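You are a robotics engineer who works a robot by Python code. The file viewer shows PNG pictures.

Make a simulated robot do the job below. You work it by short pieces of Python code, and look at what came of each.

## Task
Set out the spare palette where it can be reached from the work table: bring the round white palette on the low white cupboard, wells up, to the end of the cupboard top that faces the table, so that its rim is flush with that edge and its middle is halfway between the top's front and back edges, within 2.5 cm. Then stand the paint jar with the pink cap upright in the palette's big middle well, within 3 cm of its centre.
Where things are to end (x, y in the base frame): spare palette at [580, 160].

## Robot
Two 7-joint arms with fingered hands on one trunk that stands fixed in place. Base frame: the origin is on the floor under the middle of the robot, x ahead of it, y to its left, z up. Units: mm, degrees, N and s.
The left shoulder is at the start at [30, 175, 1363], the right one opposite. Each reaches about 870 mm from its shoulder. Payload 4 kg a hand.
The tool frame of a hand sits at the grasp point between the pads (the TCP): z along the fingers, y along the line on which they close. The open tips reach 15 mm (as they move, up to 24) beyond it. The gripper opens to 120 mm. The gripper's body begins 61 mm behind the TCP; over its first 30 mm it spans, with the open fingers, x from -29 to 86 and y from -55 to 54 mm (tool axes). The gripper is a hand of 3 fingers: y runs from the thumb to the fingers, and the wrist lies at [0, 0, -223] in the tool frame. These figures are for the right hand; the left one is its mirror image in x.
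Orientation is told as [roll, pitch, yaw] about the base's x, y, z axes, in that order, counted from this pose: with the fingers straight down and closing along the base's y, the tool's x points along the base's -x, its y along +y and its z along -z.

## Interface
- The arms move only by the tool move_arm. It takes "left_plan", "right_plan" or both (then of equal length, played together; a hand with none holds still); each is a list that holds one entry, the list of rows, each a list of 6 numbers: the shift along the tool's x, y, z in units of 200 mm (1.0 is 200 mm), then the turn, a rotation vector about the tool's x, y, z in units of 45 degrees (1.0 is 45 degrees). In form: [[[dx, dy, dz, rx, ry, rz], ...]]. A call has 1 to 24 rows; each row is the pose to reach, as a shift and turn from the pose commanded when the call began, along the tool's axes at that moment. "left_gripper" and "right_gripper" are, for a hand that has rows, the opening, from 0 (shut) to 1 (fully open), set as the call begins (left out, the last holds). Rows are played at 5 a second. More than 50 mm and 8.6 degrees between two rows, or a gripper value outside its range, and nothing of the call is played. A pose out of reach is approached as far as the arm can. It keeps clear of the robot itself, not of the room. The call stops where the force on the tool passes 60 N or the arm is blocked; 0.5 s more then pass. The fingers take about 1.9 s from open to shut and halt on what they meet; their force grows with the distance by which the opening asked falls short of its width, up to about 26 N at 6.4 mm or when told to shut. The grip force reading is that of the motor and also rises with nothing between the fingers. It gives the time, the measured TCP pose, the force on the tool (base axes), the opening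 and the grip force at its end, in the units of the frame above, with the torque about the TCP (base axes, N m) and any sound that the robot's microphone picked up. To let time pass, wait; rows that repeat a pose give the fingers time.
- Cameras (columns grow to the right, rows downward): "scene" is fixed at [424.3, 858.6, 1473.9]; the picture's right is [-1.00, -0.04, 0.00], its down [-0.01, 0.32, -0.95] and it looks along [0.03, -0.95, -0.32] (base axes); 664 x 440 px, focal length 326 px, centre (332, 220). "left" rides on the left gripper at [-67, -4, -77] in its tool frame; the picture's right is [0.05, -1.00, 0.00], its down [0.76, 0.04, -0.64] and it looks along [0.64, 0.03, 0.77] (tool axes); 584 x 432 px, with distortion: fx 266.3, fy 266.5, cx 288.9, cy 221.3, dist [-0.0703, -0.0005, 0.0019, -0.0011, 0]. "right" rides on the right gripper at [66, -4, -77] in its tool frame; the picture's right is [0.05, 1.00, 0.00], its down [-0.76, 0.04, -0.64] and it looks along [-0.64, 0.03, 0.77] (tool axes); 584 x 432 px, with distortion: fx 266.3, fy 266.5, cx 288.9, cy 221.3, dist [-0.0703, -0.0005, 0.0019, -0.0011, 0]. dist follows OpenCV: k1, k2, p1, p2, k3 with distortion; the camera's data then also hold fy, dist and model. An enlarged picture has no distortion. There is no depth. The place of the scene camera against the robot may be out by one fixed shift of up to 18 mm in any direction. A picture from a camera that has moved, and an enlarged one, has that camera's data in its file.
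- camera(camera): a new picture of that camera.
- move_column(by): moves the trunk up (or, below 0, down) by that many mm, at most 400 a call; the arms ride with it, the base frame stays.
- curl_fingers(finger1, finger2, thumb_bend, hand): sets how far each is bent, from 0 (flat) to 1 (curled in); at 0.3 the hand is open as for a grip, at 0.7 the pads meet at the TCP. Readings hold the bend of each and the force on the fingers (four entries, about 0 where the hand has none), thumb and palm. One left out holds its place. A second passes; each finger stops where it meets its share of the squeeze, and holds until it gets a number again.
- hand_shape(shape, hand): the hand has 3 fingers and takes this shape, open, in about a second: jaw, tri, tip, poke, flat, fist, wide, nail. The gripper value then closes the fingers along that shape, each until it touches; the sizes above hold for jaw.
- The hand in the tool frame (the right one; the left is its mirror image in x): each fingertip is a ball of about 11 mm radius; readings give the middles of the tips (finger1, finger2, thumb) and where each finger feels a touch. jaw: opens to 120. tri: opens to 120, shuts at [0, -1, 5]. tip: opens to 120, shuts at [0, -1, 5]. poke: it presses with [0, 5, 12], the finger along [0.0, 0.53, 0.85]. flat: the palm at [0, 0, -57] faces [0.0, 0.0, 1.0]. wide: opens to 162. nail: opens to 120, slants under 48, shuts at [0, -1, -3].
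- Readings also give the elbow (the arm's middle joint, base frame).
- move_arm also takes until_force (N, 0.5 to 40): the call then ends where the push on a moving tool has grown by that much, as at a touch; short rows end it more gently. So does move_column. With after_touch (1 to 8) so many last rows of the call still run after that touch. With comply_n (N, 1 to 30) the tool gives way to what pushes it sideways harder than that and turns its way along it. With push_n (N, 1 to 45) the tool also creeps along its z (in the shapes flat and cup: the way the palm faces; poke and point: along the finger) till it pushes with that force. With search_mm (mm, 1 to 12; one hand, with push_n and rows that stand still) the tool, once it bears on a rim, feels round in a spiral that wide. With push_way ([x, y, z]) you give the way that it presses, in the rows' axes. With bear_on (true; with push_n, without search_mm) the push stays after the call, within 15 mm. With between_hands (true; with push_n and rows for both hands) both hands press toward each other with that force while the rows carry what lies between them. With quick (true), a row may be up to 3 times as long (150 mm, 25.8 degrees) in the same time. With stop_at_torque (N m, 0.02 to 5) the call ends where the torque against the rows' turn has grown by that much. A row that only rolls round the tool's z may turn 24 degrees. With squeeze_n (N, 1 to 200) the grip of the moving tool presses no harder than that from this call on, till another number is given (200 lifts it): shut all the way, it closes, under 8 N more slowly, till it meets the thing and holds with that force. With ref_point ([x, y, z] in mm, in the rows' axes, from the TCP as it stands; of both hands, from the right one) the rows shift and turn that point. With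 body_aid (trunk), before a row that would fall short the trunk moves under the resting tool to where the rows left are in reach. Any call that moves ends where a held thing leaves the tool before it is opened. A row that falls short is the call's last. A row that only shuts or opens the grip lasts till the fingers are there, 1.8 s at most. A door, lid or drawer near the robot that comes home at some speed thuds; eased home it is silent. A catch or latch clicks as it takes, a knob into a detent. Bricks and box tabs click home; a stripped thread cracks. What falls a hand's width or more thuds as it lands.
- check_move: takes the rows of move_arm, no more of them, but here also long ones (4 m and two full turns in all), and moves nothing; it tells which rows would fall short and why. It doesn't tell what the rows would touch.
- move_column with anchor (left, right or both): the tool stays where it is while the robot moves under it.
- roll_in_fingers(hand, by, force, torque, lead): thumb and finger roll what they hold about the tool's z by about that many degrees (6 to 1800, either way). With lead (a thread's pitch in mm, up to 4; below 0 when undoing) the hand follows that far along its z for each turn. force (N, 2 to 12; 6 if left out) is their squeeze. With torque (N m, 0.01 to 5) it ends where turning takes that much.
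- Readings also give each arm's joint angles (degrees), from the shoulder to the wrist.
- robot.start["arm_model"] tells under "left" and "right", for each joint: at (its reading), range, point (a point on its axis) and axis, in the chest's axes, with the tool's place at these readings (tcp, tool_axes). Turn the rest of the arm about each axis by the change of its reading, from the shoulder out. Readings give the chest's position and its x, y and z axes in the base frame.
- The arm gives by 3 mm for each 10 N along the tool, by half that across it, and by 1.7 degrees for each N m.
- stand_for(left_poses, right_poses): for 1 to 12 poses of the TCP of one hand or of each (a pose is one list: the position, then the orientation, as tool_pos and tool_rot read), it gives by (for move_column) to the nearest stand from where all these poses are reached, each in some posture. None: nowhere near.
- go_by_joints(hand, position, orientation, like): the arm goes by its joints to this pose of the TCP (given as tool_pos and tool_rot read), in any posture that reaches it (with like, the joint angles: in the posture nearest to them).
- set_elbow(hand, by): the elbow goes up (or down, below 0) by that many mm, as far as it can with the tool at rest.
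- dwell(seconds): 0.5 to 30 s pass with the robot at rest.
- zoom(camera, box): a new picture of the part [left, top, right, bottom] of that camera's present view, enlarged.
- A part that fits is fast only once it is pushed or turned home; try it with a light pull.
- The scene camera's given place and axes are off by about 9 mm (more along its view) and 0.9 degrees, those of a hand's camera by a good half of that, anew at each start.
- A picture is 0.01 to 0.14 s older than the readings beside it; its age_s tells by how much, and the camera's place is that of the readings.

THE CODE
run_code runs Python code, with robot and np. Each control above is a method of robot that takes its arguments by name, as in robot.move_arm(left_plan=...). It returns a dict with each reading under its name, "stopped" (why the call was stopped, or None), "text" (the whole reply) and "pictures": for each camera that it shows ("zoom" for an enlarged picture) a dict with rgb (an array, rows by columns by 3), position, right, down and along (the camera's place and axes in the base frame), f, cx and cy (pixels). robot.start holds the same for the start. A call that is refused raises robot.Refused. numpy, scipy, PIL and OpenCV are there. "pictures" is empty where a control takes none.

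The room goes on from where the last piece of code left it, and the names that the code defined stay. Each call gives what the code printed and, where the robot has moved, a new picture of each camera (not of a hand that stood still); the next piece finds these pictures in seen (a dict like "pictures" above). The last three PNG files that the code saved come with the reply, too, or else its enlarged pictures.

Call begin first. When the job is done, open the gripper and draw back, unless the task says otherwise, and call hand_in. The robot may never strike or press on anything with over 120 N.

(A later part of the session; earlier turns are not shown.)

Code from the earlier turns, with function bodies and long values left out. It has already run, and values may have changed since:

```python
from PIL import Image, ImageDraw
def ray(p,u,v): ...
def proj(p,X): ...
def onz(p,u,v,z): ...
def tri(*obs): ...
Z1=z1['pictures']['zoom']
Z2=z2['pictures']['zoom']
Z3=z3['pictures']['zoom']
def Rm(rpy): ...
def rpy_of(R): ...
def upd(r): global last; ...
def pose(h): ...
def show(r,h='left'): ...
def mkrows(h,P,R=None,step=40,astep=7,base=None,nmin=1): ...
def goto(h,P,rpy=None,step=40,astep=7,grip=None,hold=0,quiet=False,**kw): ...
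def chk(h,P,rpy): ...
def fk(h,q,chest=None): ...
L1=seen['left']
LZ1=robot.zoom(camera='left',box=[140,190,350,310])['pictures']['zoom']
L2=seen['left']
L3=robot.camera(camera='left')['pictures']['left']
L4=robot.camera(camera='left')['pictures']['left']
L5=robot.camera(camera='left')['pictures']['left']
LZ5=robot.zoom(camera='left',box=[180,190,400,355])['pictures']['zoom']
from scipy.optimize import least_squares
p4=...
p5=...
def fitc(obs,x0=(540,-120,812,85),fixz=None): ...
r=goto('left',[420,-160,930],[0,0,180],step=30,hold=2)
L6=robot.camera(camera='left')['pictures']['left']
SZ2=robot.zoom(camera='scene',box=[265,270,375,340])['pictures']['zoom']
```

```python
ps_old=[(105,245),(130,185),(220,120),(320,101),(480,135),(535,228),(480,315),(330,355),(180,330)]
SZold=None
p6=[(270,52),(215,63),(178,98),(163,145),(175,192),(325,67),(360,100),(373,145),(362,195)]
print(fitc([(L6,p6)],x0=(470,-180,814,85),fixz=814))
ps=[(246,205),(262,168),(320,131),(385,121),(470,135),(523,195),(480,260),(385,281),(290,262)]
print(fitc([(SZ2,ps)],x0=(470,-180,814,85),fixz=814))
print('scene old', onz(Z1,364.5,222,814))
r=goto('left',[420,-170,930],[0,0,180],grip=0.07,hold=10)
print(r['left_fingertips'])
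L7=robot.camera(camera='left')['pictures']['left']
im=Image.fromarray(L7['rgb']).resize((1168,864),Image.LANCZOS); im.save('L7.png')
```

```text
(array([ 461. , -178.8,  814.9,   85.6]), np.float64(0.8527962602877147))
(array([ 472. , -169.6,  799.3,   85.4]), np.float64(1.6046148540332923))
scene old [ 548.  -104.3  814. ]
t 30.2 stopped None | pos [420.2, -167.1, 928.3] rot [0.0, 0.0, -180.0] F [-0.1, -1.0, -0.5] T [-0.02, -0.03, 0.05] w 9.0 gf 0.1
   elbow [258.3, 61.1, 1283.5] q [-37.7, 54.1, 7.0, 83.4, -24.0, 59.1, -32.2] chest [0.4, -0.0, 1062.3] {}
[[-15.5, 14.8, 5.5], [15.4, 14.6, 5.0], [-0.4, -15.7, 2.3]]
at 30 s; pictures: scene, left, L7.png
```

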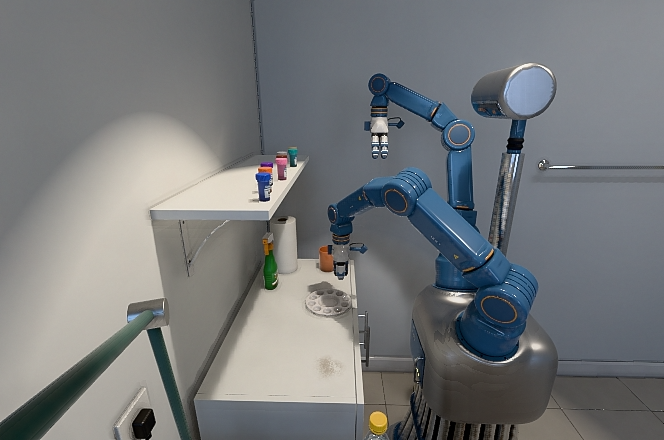

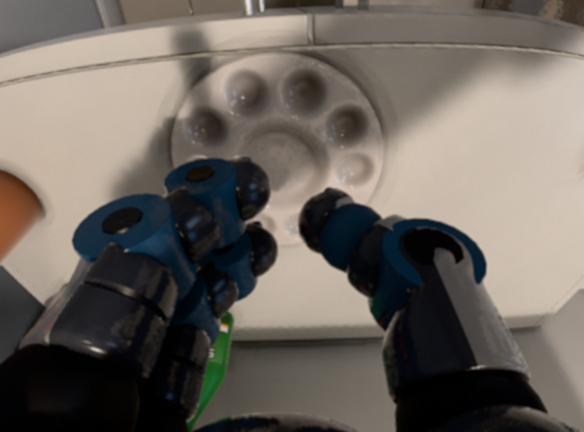

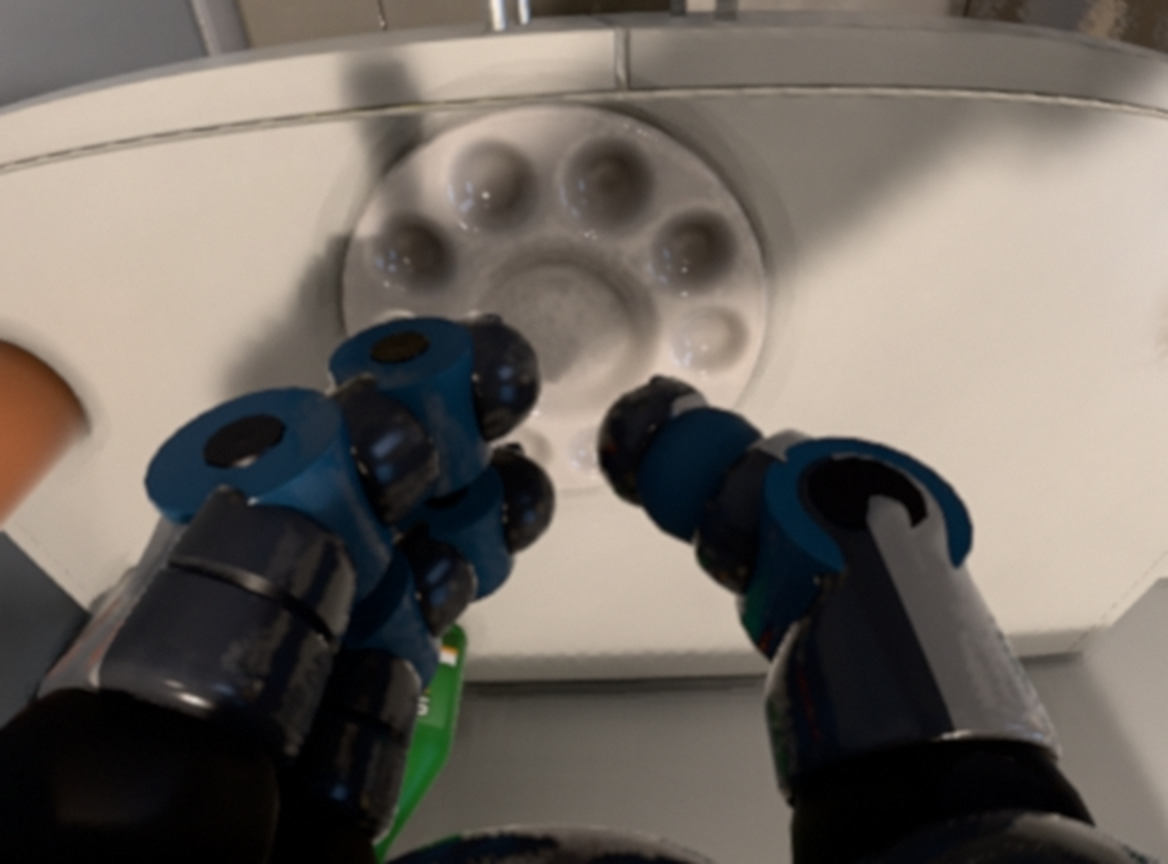

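```python
r=goto('left',[461,-178,880],[0,0,180],step=25,hold=2)
r=goto('left',[461,-178,848],[0,0,180],step=10,hold=2,until_force=3)
L8=robot.camera(camera='left')['pictures']['left']
def overlay(p,c,rads,name,sc=2):
    im=Image.fromarray(p['rgb']).resize((p['rgb'].shape[1]*sc,p['rgb'].shape[0]*sc),Image.LANCZOS); d=ImageDraw.Draw(im)
    for rad,z in rads:
        a=np.radians(np.arange(0,360,6)); P=np.stack([c[0]+rad*np.cos(a),c[1]+rad*np.sin(a),z+0*a],1)
        for u,v in (proj(p,P)+0.5)*sc: d.ellipse([u-1.5,v-1.5,u+1.5,v+1.5],fill=(255,0,0))
    im.save(name)
overlay(L8,(461,-179),[(85,814),(28,803)],'L8.png')
SZ=robot.zoom(camera='scene',box=[285,265,375,325])['pictures']['zoom']
Image.fromarray(SZ['rgb']).save('SZ.png')
```

```text
t 31.4 stopped None | pos [460.5, -180.8, 882.3] rot [-0.1, 0.0, -180.0] F [1.3, -0.7, -0.4] T [0.0, -0.01, 0.03] w 9.0 gf 0.1
   elbow [284.2, 38.0, 1233.2] q [-35.5, 64.1, 6.2, 72.4, -24.8, 59.2, -35.4] chest [0.1, 0.1, 1062.3] {}
t 33.3 stopped None | pos [461.8, -177.0, 848.0] rot [-0.1, 0.0, -180.0] F [0.2, 0.2, -0.4] T [0.02, -0.02, -0.03] w 9.0 gf 0.0
   elbow [292.3, 33.7, 1219.2] q [-34.6, 66.8, 5.4, 73.6, -25.7, 55.2, -35.1] chest [0.4, -0.0, 1062.3] {}
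at 33 s; pictures: scene, left, L8.png, SZ.png
```

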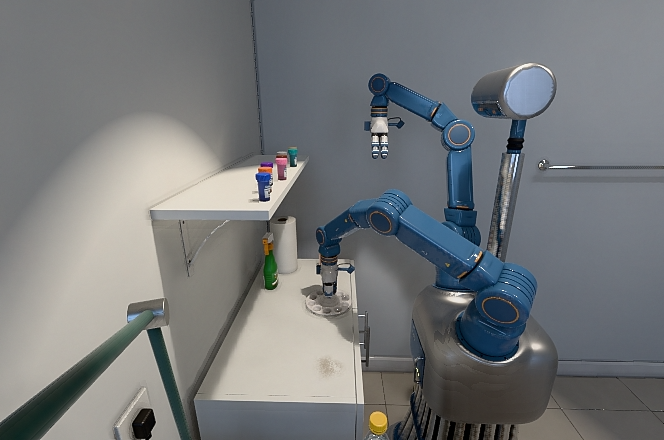

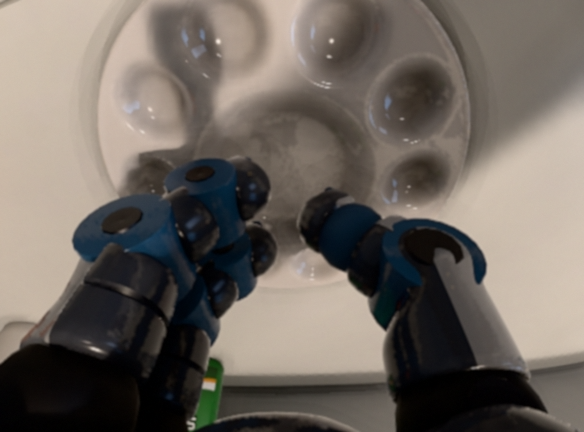

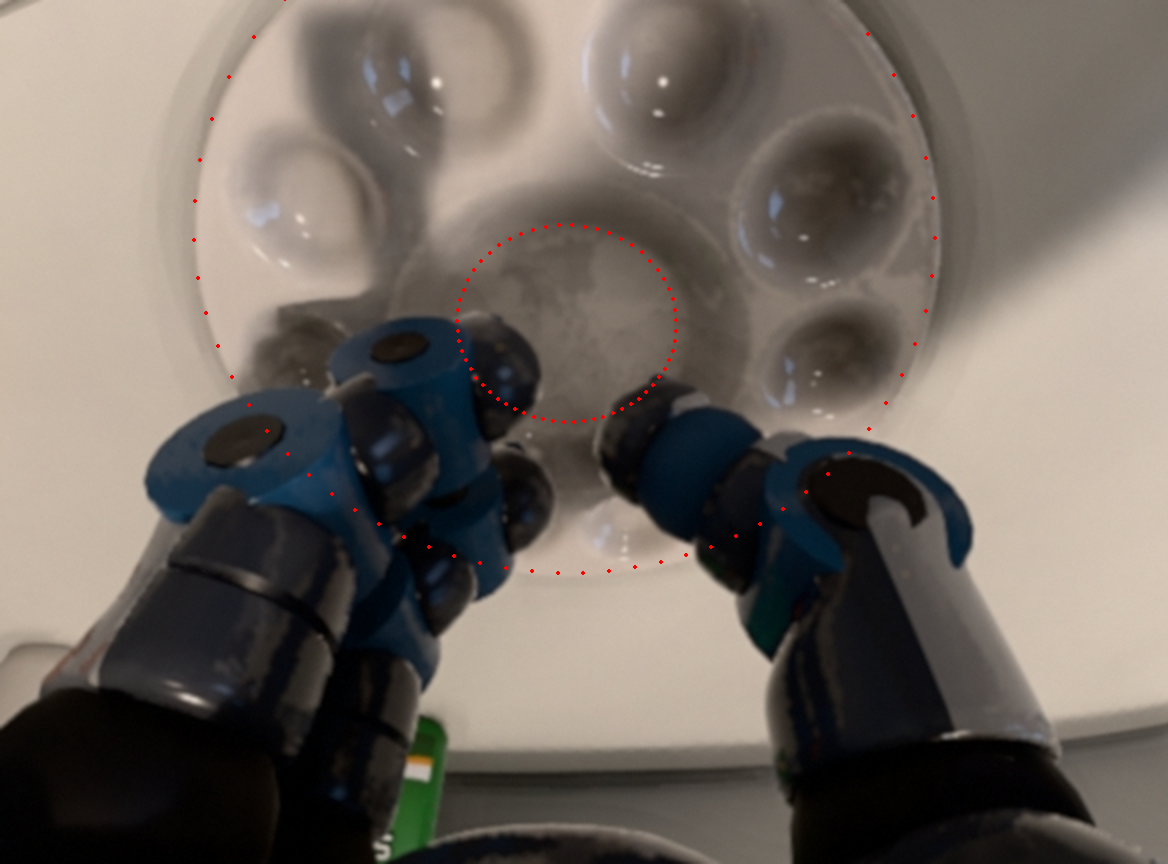

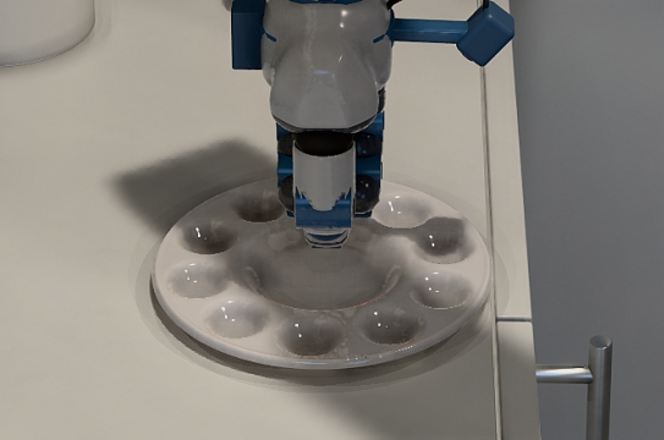

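```python
r=goto('left',[461,-177,812],[0,0,180],step=2.5,until_force=2.5)
print(r['text'])
```

```text
t 36.7 stopped stopped in row 14 (left hand): the force on the tool changed by as much as was asked; the commanded pose now lies on the row's line, as far along as the tool got | pos [459.5, -177.8, 819.3] rot [-0.1, 0.0, -180.0] F [0.7, 0.4, 2.6] T [0.03, 0.01, -0.02] w 7.7 gf 0.0
   elbow [298.3, 29.1, 1205.8] q [-34.2, 69.7, 4.7, 73.5, -26.4, 52.3, -34.6] chest [0.4, -0.0, 1062.3] {}
time: 36.7
left_tool_pos: [459.5, -177.8, 819.3]
left_tool_rot: [-0.1, 0.0, -180.0]
left_wrist_force: [0.7, 0.4, 2.6]
left_wrist_torque: [0.03, 0.01, -0.02]
left_grip_width: 7.7
left_finger_force: 0.0
left_shape: jaw
left_bend: [0.72, 0.72, 0.68]
left_finger forces: [0.0, 0.0, 0.0, 0.0, 2.0, 0.0]
left_fingertips: [[-15.5, 14.8, 5.5], [14.9, 14.6, 5.1], [0.8, -14.8, 3.7]]
left_touch: [-, -, [-2.2, -15.5, 17.9]]
left_joint angles: [-34.2, 69.7, 4.7, 73.5, -26.4, 52.3, -34.6]
left_elbow: [298.3, 29.1, 1205.8]
right_tool_pos: [290.7, -339.8, 1327.9]
right_tool_rot: [0.0, 0.0, -0.1]
right_wrist_force: [-0.6, 0.3, -0.1]
right_wrist_torque: [-0.01, 0.0, 0.01]
right_grip_width: 120.0
right_finger_force: 0.1
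right_shape: jaw
right_bend: [0.3, 0.3, 0.3]
right_finger forces: [0.0, 0.0, 0.0, 0.0, 0.1, 0.1]
right_fingertips: [[14.8, 70.4, 5.1], [-14.6, 70.5, 5.5], [0.2, -71.7, 3.0]]
right_joint angles: [62.9, -8.8, 52.0, 65.5, -14.1, 115.4, -107.5]
right_elbow: [43.8, -253.8, 1388.5]
left joints allow a turn about the tool's z of: [150.0, -250.0]
trunk travel left (down, up): [-125.0, 415.0]
chest position: [0.4, -0.0, 1062.3]
chest axes: [[1.0, 0.0, -0.0002], [0.0, 1.0, 0.0], [0.0002, 0.0, 1.0]]
stopped in row 14 (left hand): the force on the tool changed by as much as was asked; the commanded pose now lies on the row's line, as far along as the tool got
at 37 s; pictures: scene, left
```

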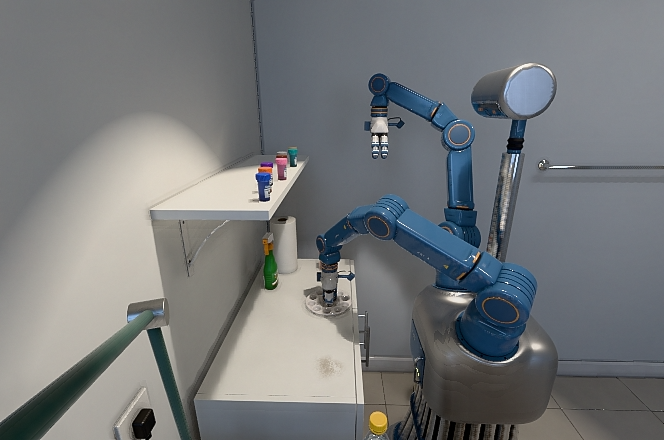

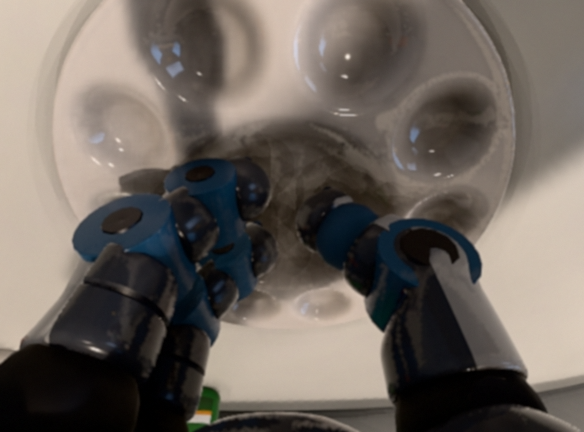

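```python
p,_=pose('left')
r=goto('left',[490,-120,p[2]],[0,0,180],step=6,push_n=3)
print(r['left_finger forces'],r['left_fingertips'],r.get('left_touch'))
L9=robot.camera(camera='left')['pictures']['left']
p,_=pose('left')
overlay(L9,(p[0]+1.5,p[1]-1),[(85,814)],'L9.png')
SZ=robot.zoom(camera='scene',box=[275,275,365,335])['pictures']['zoom']
Image.fromarray(SZ['rgb']).save('SZ.png')
```

```text
t 39.5 stopped None | pos [490.4, -119.6, 818.2] rot [0.3, 0.1, -180.0] F [1.1, 0.9, 3.4] T [0.1, 0.0, -0.01] w 8.5 gf 0.0
   elbow [310.8, 67.8, 1210.1] q [-27.7, 66.0, 4.1, 77.0, -27.4, 50.5, -40.1] chest [0.2, -0.0, 1062.3] {}
[0.0, 0.0, 0.0, 0.0, 3.8, 0.0] [[-15.5, 14.8, 5.5], [14.9, 14.6, 5.1], [0.2, -16.1, 2.6]] [None, None, [-2.2, -16.3, 17.7]]
at 39 s; pictures: scene, left, L9.png, SZ.png
```

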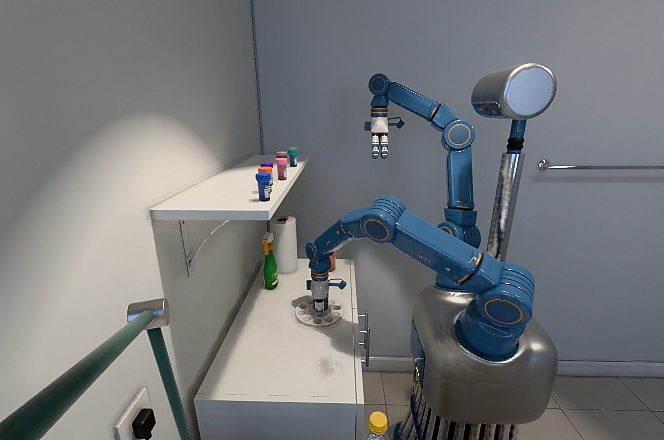

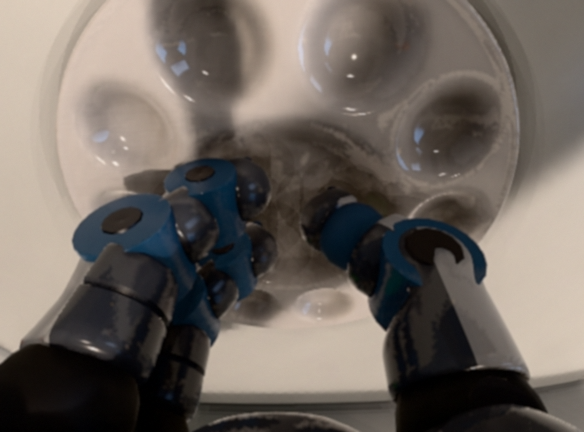

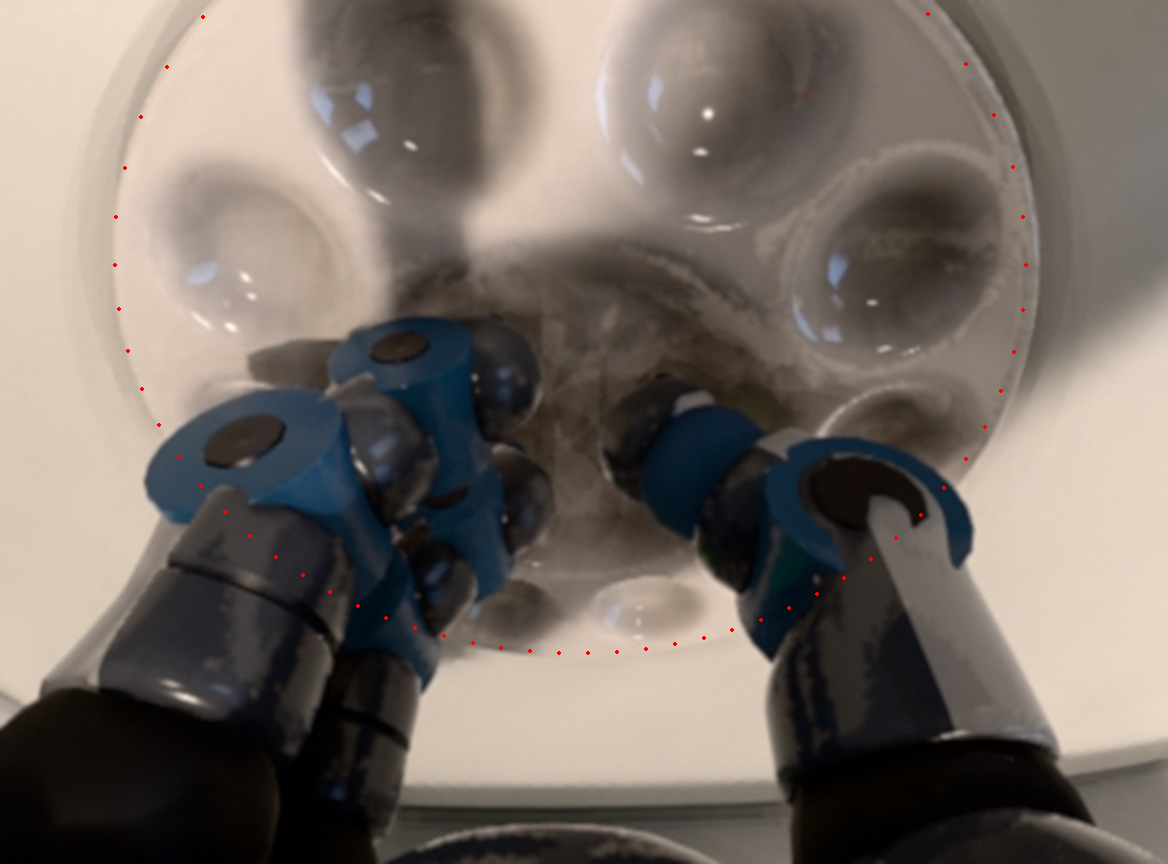

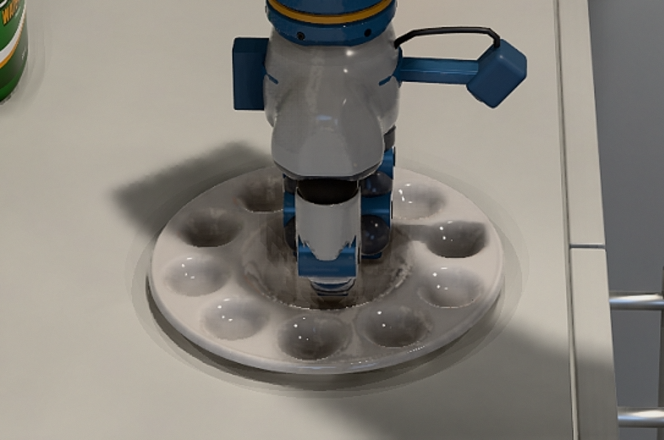

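```python
p,_=pose('left')
r=goto('left',[545,0,p[2]],[0,0,180],step=7,push_n=3)
p,_=pose('left')
r=goto('left',[579,130,p[2]],[0,0,180],step=7,push_n=3)
print(r['left_finger forces'],r['left_fingertips'],r.get('left_touch'))
L10=robot.camera(camera='left')['pictures']['left']
p,_=pose('left')
overlay(L10,(p[0]+1,p[1]),[(85,814)],'L10.png')
SZ=robot.zoom(camera='scene',box=[190,320,370,440])['pictures']['zoom']
Image.fromarray(SZ['rgb']).save('SZ.png')
```

```text
t 43.8 stopped None | pos [544.1, -0.6, 817.3] rot [-0.2, 0.0, 179.8] F [0.9, -0.8, 2.1] T [0.05, 0.03, 0.02] w 7.7 gf 0.1
   elbow [327.0, 141.6, 1211.9] q [-15.0, 61.5, 3.2, 77.5, -29.1, 50.9, -52.8] chest [0.3, -0.1, 1062.3] {}
t 48.2 stopped None | pos [579.9, 131.3, 819.1] rot [-0.2, 0.0, 179.8] F [-0.2, 0.2, 2.5] T [0.05, -0.04, 0.0] w 7.6 gf 0.0
   elbow [330.6, 214.9, 1204.2] q [-1.7, 57.9, 3.4, 75.0, -29.6, 52.4, -67.2] chest [0.3, -0.1, 1062.3] {}
[0.0, 0.0, 0.0, 0.1, 2.6, 0.1] [[-15.5, 14.8, 5.5], [14.9, 14.6, 5.1], [0.2, -16.9, 4.5]] [None, None, [-1.5, -16.9, 17.8]]
at 48 s; pictures: scene, left, L10.png, SZ.png
```

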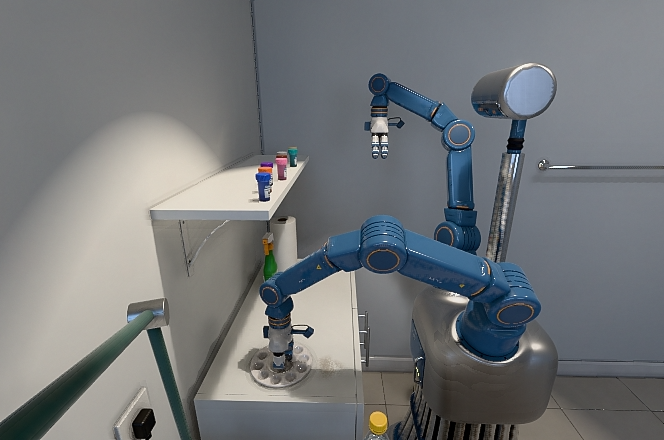

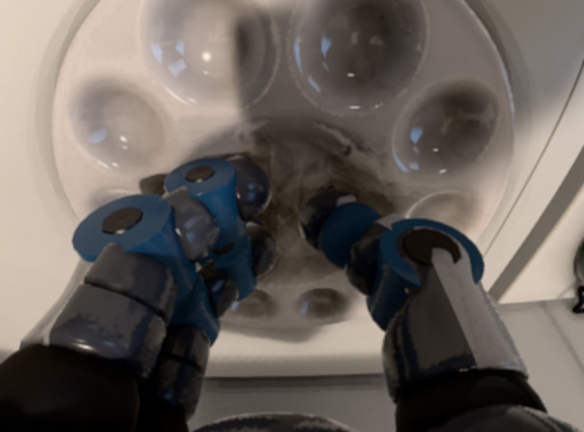

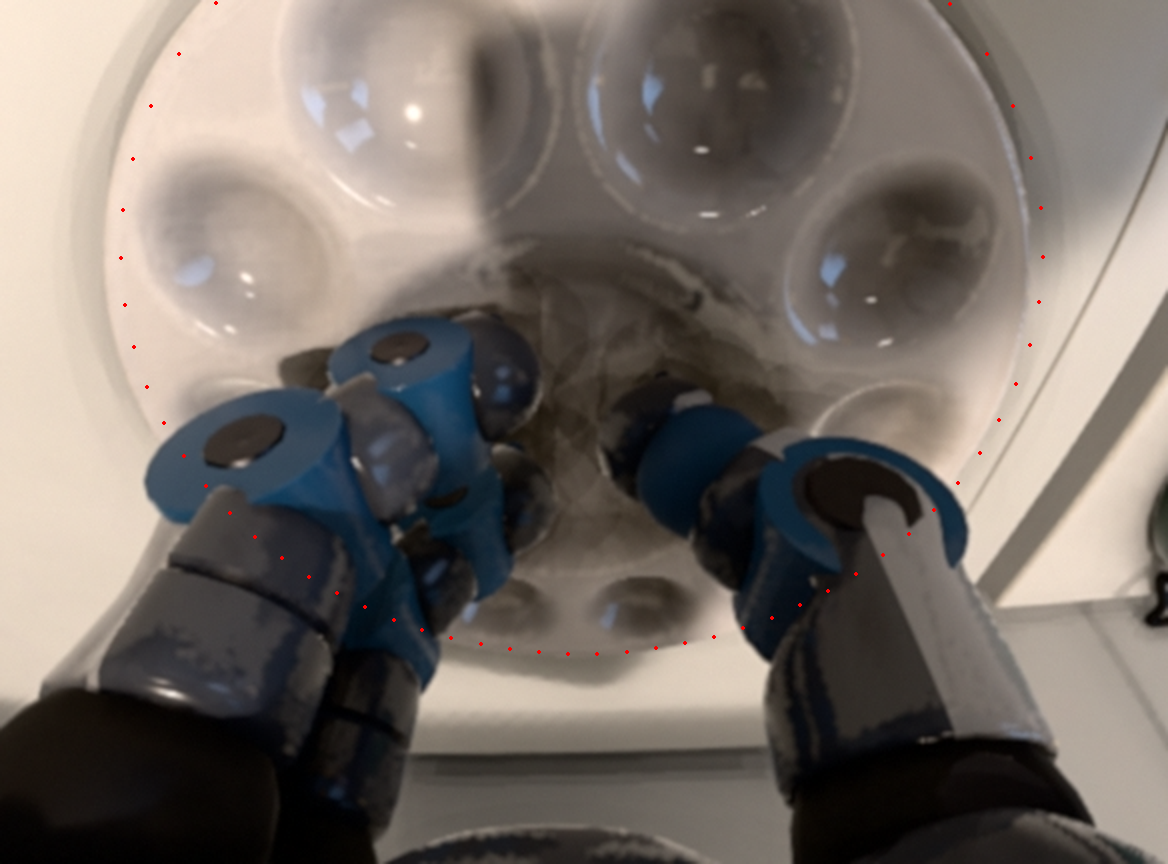

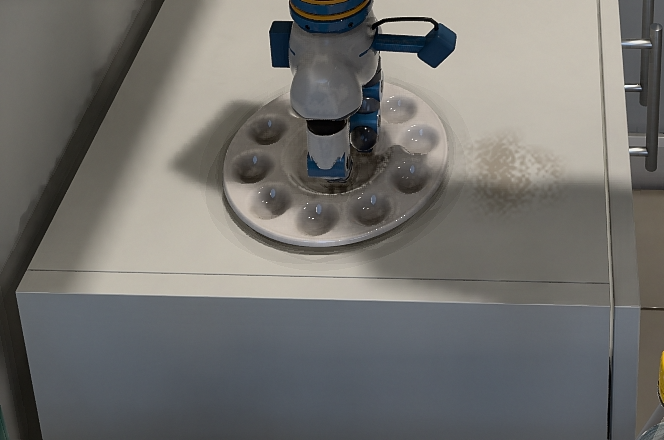

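```python
pp=[(105,240),(125,110),(175,10),(135,390),(1029,270),(1010,150),(950,25),(1003,400),(590,655)]
pp=[(u/2-.25,v/2-.25) for u,v in pp]
c,_=fitc([(L10,pp)],x0=(580,130,814,85),fixz=814); print(c,_)
print([onz(L10,u/2,v/2,799) for u,v in [(975,585),(1160,290),(1160,135),(985,495)]])
p,_=pose('left')
tgt=p+np.array([580-c[0],160.5-c[1],0]); print(tgt)
r=goto('left',tgt,[0,0,180],step=4,push_n=3,hold=2)
L11=robot.camera(camera='left')['pictures']['left']
overlay(L11,(580,160),[(85,814)],'L11.png')
p,_=pose('left')
r=goto('left',p+[0,0,25],[0,0,180],step=5)
r=goto('left',[500,170,930],[0,0,180],step=25,grip=0.8,hold=14)
L12=robot.camera(camera='left')['pictures']['left']
overlay(L12,(580,160),[(85,814)],'L12.png')
SZ=robot.zoom(camera='scene',box=[190,320,370,440])['pictures']['zoom']
Image.fromarray(SZ['rgb']).save('SZ.png')
```

```text
[581.1 128.5 814.   85.7] 0.6186502713330807
[array([662.9, 256.4, 799. ]), array([559.3, 255.7, 799. ]), array([528.5, 238. , 799. ]), array([619.8, 239.8, 799. ])]
[578.8 163.3 819.1]
t 50.7 stopped None | pos [579.3, 162.1, 819.7] rot [0.4, 0.0, 179.9] F [0.0, 0.3, 3.0] T [0.07, 0.0, 0.02] w 8.3 gf 0.0
   elbow [330.3, 235.4, 1205.8] q [1.8, 56.4, 3.6, 75.8, -29.6, 51.8, -70.6] chest [0.3, -0.1, 1062.3] {}
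t 52.4 stopped None | pos [578.1, 163.9, 842.7] rot [0.3, 0.0, -179.5] F [-0.4, 0.5, -0.5] T [0.01, 0.01, -0.04] w 7.6 gf 0.1
   elbow [319.9, 236.0, 1221.4] q [1.2, 53.9, 4.0, 76.1, -28.9, 54.2, -70.5] chest [0.5, -0.0, 1062.3] {}
t 56.2 stopped None | pos [501.4, 169.5, 930.8] rot [-0.3, -0.1, 179.8] F [-0.4, 0.4, -0.5] T [0.01, 0.04, 0.01] w 96.2 gf 0.0
   elbow [248.2, 255.7, 1302.0] q [-1.1, 34.2, 4.7, 96.5, -28.4, 54.9, -67.4] chest [0.4, -0.0, 1062.3] {}
at 56 s; pictures: scene, left, L11.png, L12.png, SZ.png
```

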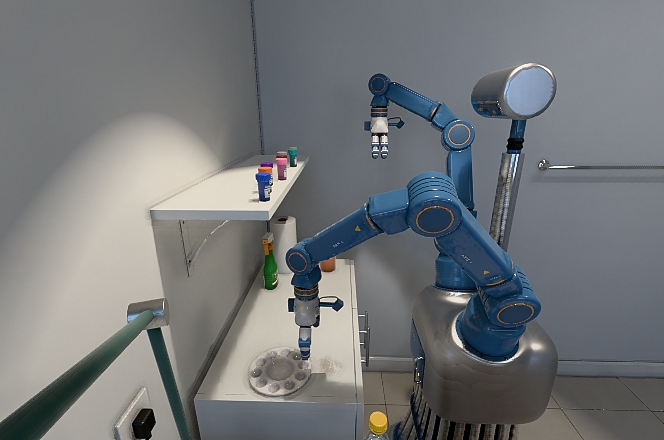

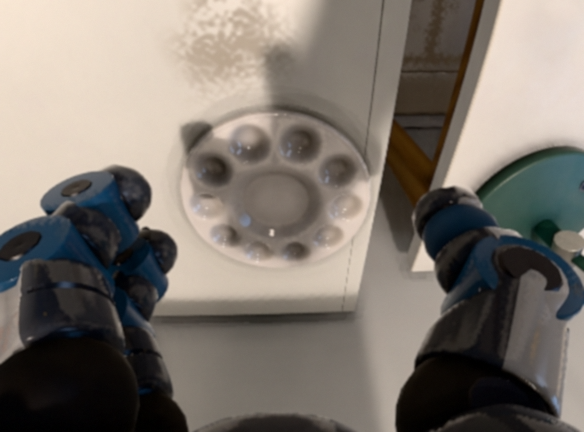

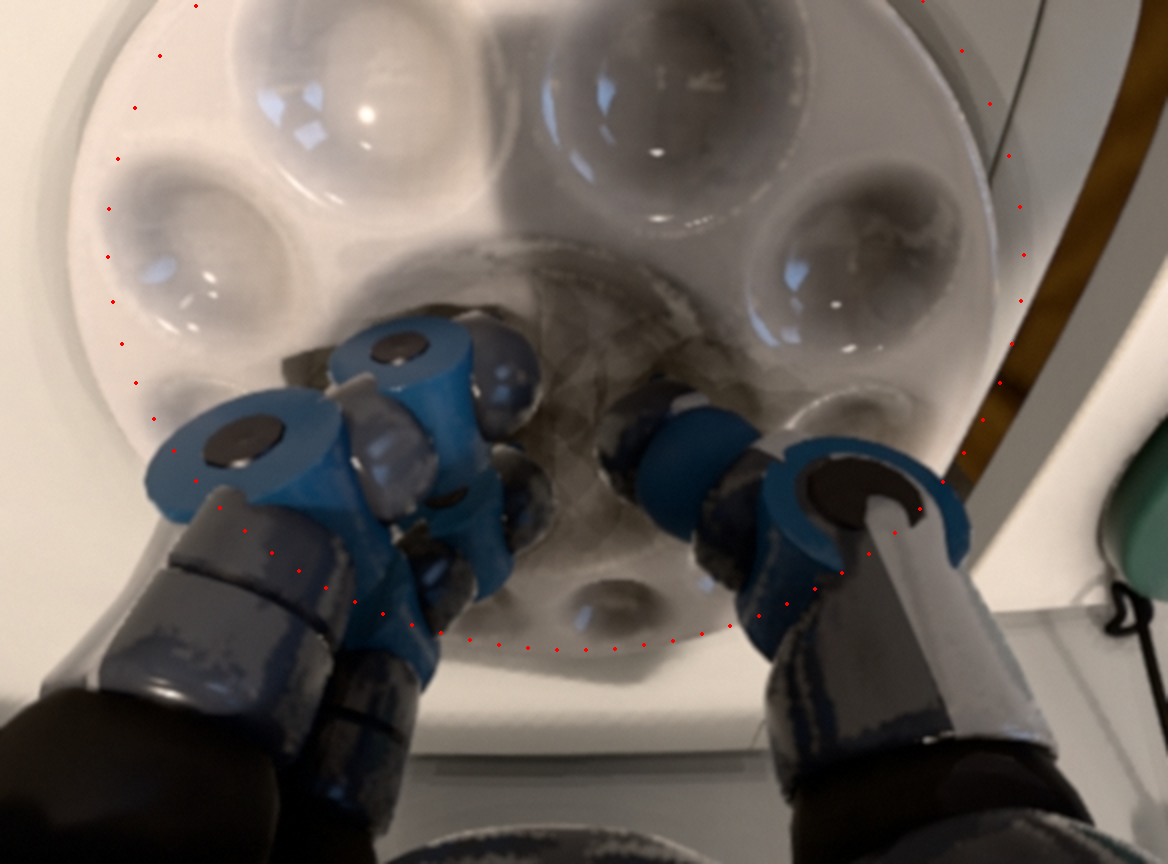

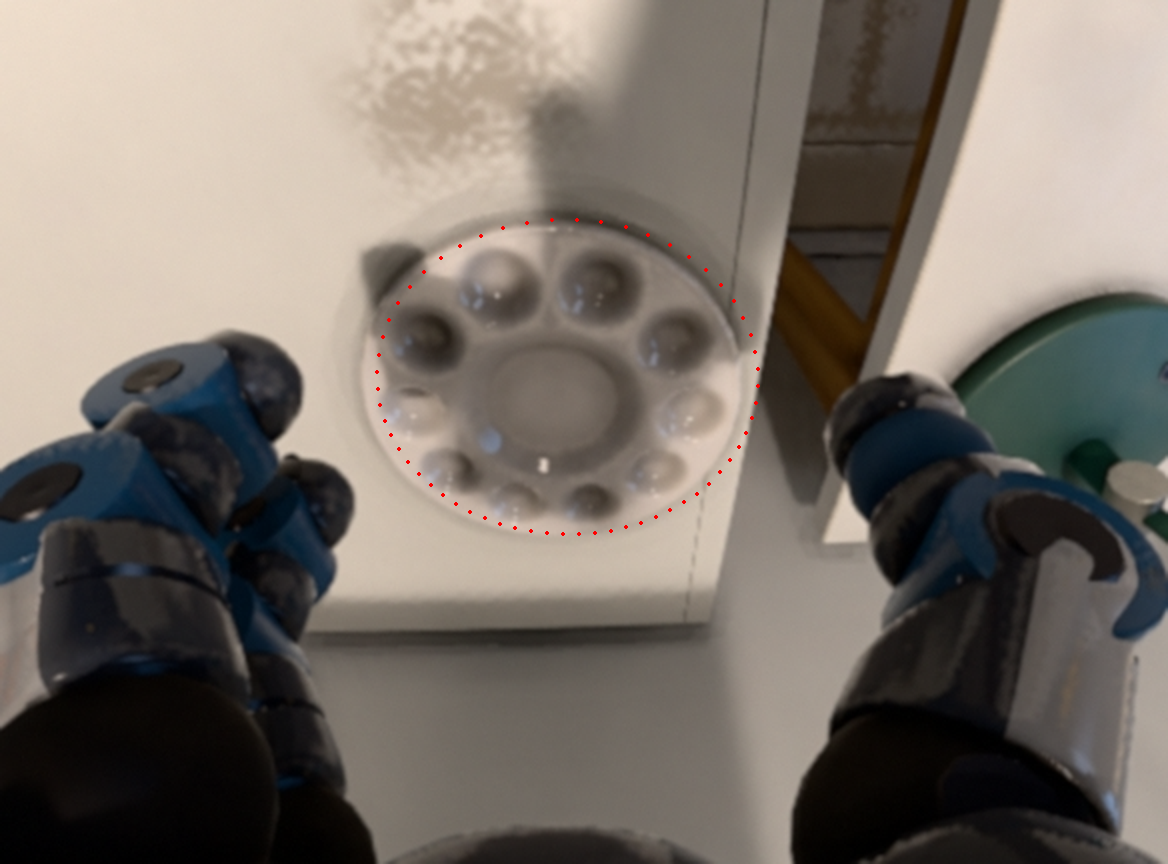

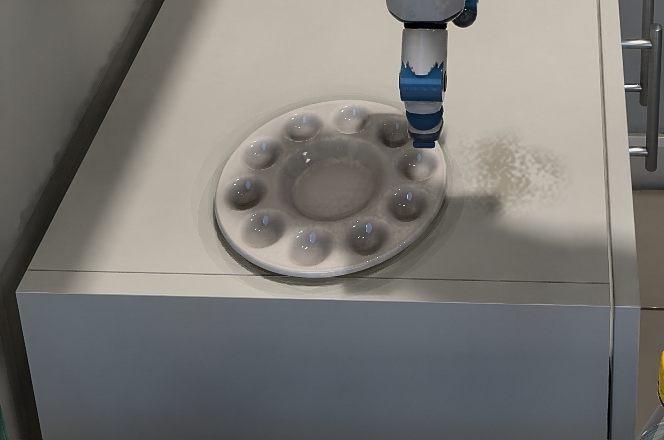

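```python
r=goto('left',[520,250,900],[0,0,180],step=25,hold=2)
L13=robot.camera(camera='left')['pictures']['left']
LZ=robot.zoom(camera='left',box=[60,60,400,312])['pictures']['zoom']
Image.fromarray(LZ['rgb']).resize((LZ['rgb'].shape[1]*2,LZ['rgb'].shape[0]*2),Image.LANCZOS).save('LZ.png')
pp=[(560,222),(440,258),(375,335),(363,385),(400,468),(480,522),(560,535),(660,508),(725,440),(741,380),(715,300),(650,243)]
pp12=[(u/2-.25,v/2-.25) for u,v in pp]
print(fitc([(L12,pp12)],x0=(580,150,814,85),fixz=814))
for z in (795,800): print([onz(L12,u/2,v/2,z) for u,v in [(824,0),(775,300),(710,622),(400,630)]])
```

```text
t 57.6 stopped None | pos [519.0, 249.6, 900.0] rot [-0.3, -0.2, 179.8] F [0.0, -0.7, -0.5] T [0.0, 0.01, 0.01] w 96.2 gf 0.1
   elbow [258.2, 283.7, 1279.5] q [8.2, 37.0, 3.6, 91.5, -28.4, 53.3, -77.9] chest [0.4, -0.2, 1062.3] {}
(array([580.7, 153.6, 806.1,  84.4]), np.float64(1.0618861943546216))
[array([433. , 253.4, 795. ]), array([539.8, 253. , 795. ]), array([794.1, 251. , 795. ]), array([790.9,  18.6, 795. ])]
[array([433.1, 251.5, 800. ]), array([537.4, 251.1, 800. ]), array([785.8, 249.1, 800. ]), array([782.6,  22.2, 800. ])]
at 58 s; pictures: scene, left, LZ.png
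```

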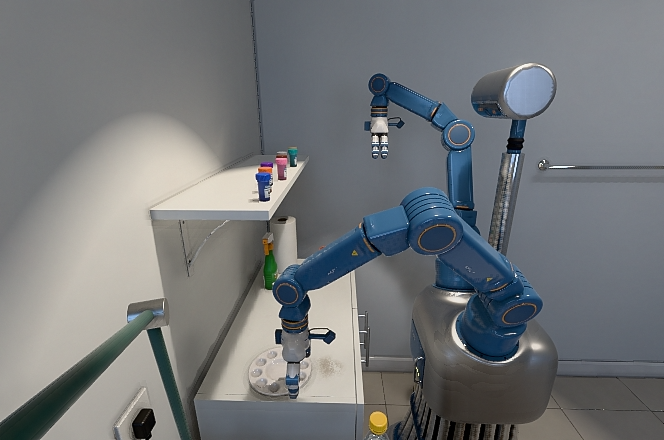

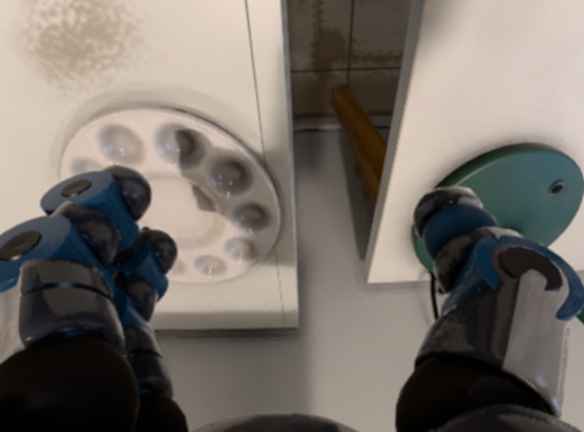

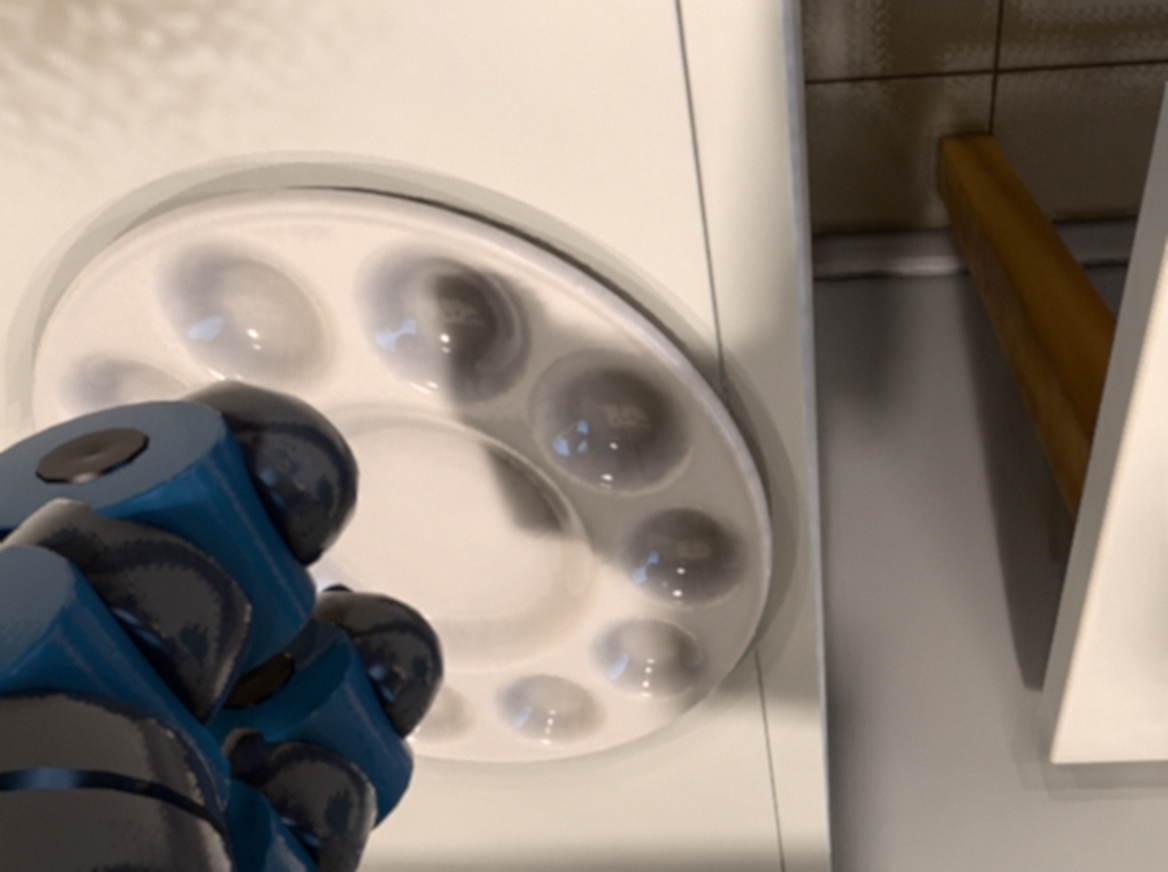

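```python
print(onz(LZ,770/2,540/2,813), onz(LZ,816/2,540/2,799))
r=goto('left',[570,165,890],[0,0,180],step=15,grip=0.07,hold=14)
r=goto('left',[581,154,848],[0,0,180],step=10,hold=4)
r=goto('left',[581,154,812],[0,0,180],step=2.5,until_force=2.5)
p,_=pose('left')
r=goto('left',[580,163,p[2]],[0,0,180],step=1.5,push_n=4,hold=2)
L14=robot.camera(camera='left')['pictures']['left']
overlay(L14,(580,162),[(85,814)],'L14.png')
SZ=robot.zoom(camera='scene',box=[220,340,340,420])['pictures']['zoom']
Image.fromarray(SZ['rgb']).save('SZ.png')
```

```text
[581.  237.8 813. ] [592.7 249.  799. ]
t 61.8 stopped None | pos [571.6, 164.6, 890.1] rot [0.2, 0.4, -179.5] F [0.1, 0.3, 0.6] T [0.06, 0.02, -0.01] w 8.2 gf 0.0
   elbow [304.4, 240.5, 1249.5] q [0.0, 48.1, 4.5, 78.3, -27.8, 57.7, -70.7] chest [0.5, -0.0, 1062.3] {}
t 63.7 stopped None | pos [579.2, 154.4, 847.2] rot [0.3, -0.3, 180.0] F [-0.1, -0.9, 0.5] T [-0.02, 0.01, -0.02] w 8.2 gf 0.0
   elbow [317.0, 228.8, 1218.6] q [0.2, 54.0, 4.1, 75.4, -28.5, 55.3, -70.4] chest [0.5, -0.0, 1062.3] {}
t 67.1 stopped stopped in row 14 (left hand): the force on the tool changed by as much as was asked; the commanded pose now lies on the row's line, as far along as the tool got | pos [580.7, 153.3, 818.5] rot [-0.2, 0.1, 179.9] F [0.1, -0.2, 1.9] T [0.02, 0.01, 0.03] w 8.3 gf 0.1
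   elbow [328.4, 228.0, 1203.8] q [0.4, 57.2, 3.1, 74.9, -29.6, 52.2, -69.7] chest [0.4, -0.0, 1062.2] {}
t 69.2 stopped None | pos [580.8, 161.5, 817.6] rot [-0.2, 0.1, 179.8] F [-0.3, -1.2, 3.4] T [0.01, 0.0, -0.01] w 9.0 gf 0.1
   elbow [327.9, 233.9, 1207.8] q [1.3, 56.7, 3.1, 75.2, -29.7, 52.1, -70.5] chest [0.3, -0.1, 1062.2] {}
at 69 s; pictures: scene, left, L14.png, SZ.png
```

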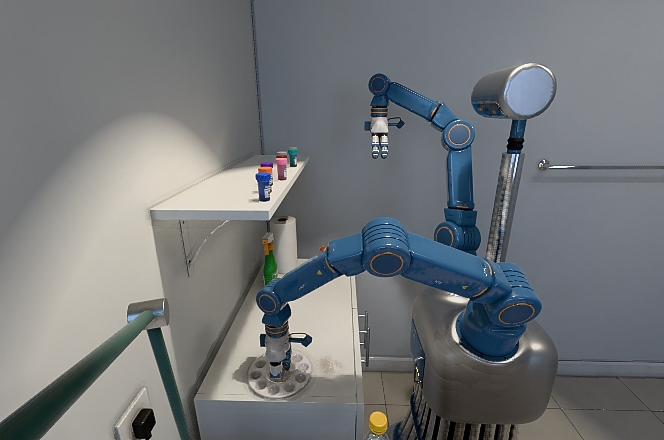

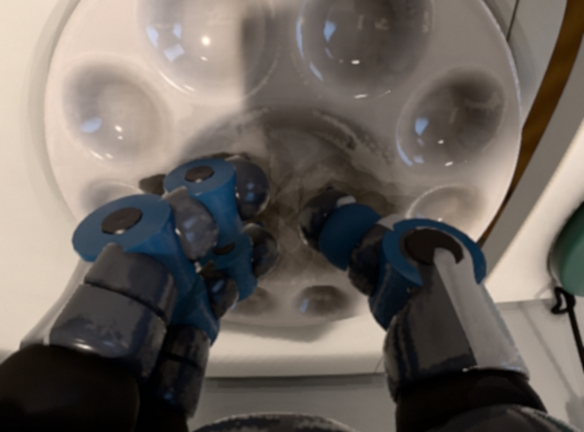

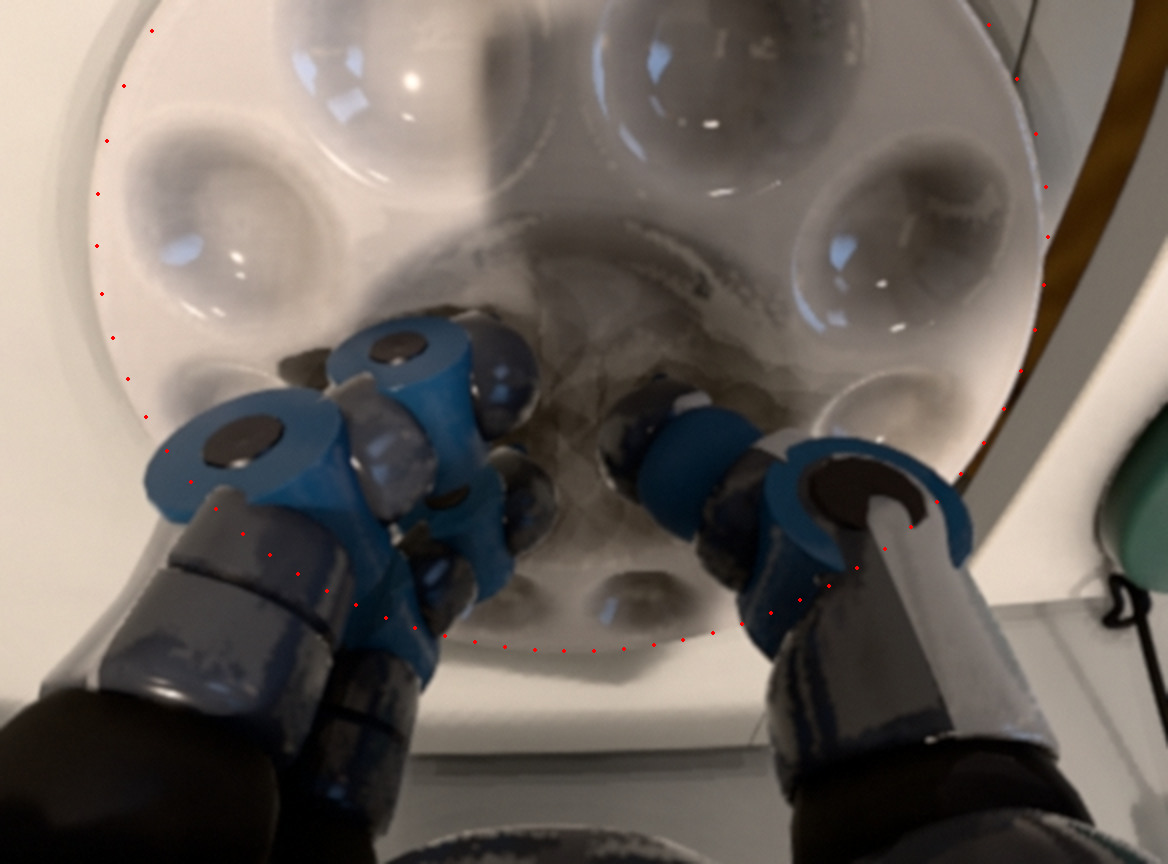

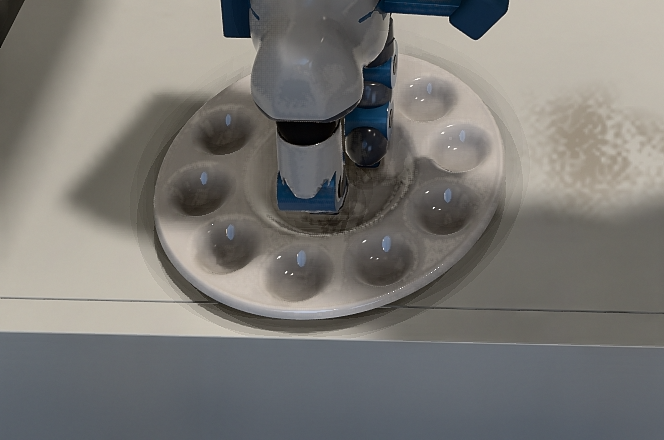

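```python
p,_=pose('left')
r=goto('left',p+[0,0,28],[0,0,180],step=5)
r=goto('left',[520,250,915],[0,0,180],step=20,grip=0.6,hold=12)
L15=robot.camera(camera='left')['pictures']['left']
LZ=robot.zoom(camera='left',box=[60,60,400,312])['pictures']['zoom']
Image.fromarray(LZ['rgb']).resize((LZ['rgb'].shape[1]*2,LZ['rgb'].shape[0]*2),Image.LANCZOS).save('LZ.png')
print('pink',tri((LZ1,94,246),(Z3,388,373)),tri((LZ1,94,246),(Z3,388,373),(Z2,338,144)))
print('purple',tri((LZ1,221,269),(Z3,443,390)))
for P in ([[594,-37,1330,0,0,-90],[594,-37,1400,0,0,-90],[480,-37,1400,0,0,-90]],[[594,-37,1330,0,0,180],[594,-37,1400,0,0,180]],[[580,160,850,0,0,-90]]):
    print(robot.stand_for(left_poses=P)['text'])
```

```text
t 70.8 stopped None | pos [581.8, 163.9, 843.5] rot [0.2, -0.4, 179.8] F [0.2, -0.4, -0.1] T [0.0, 0.0, 0.01] w 8.8 gf 0.0
   elbow [321.4, 231.5, 1216.7] q [1.1, 54.3, 4.1, 74.9, -28.6, 55.2, -71.5] chest [0.4, -0.0, 1062.3] {}
t 74.7 stopped None | pos [518.2, 248.1, 915.3] rot [0.3, 0.0, -179.9] F [-0.1, -0.7, 0.0] T [-0.01, 0.0, -0.04] w 71.7 gf 0.1
   elbow [249.7, 287.9, 1288.6] q [8.3, 35.4, 4.5, 91.3, -27.7, 55.0, -78.2] chest [0.4, -0.0, 1062.3] {}
pink (array([ 585.6,  -39.4, 1345.8]), [2.3, 2.3]) (array([ 592. ,  -39.5, 1342.6]), [5.3, 2.3, 4.8])
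purple (array([ 610.4,   32.8, 1345.9]), [2.1, 2.1])
by: None
by: None
by: 0.0
at 75 s; pictures: scene, left, LZ.png
```

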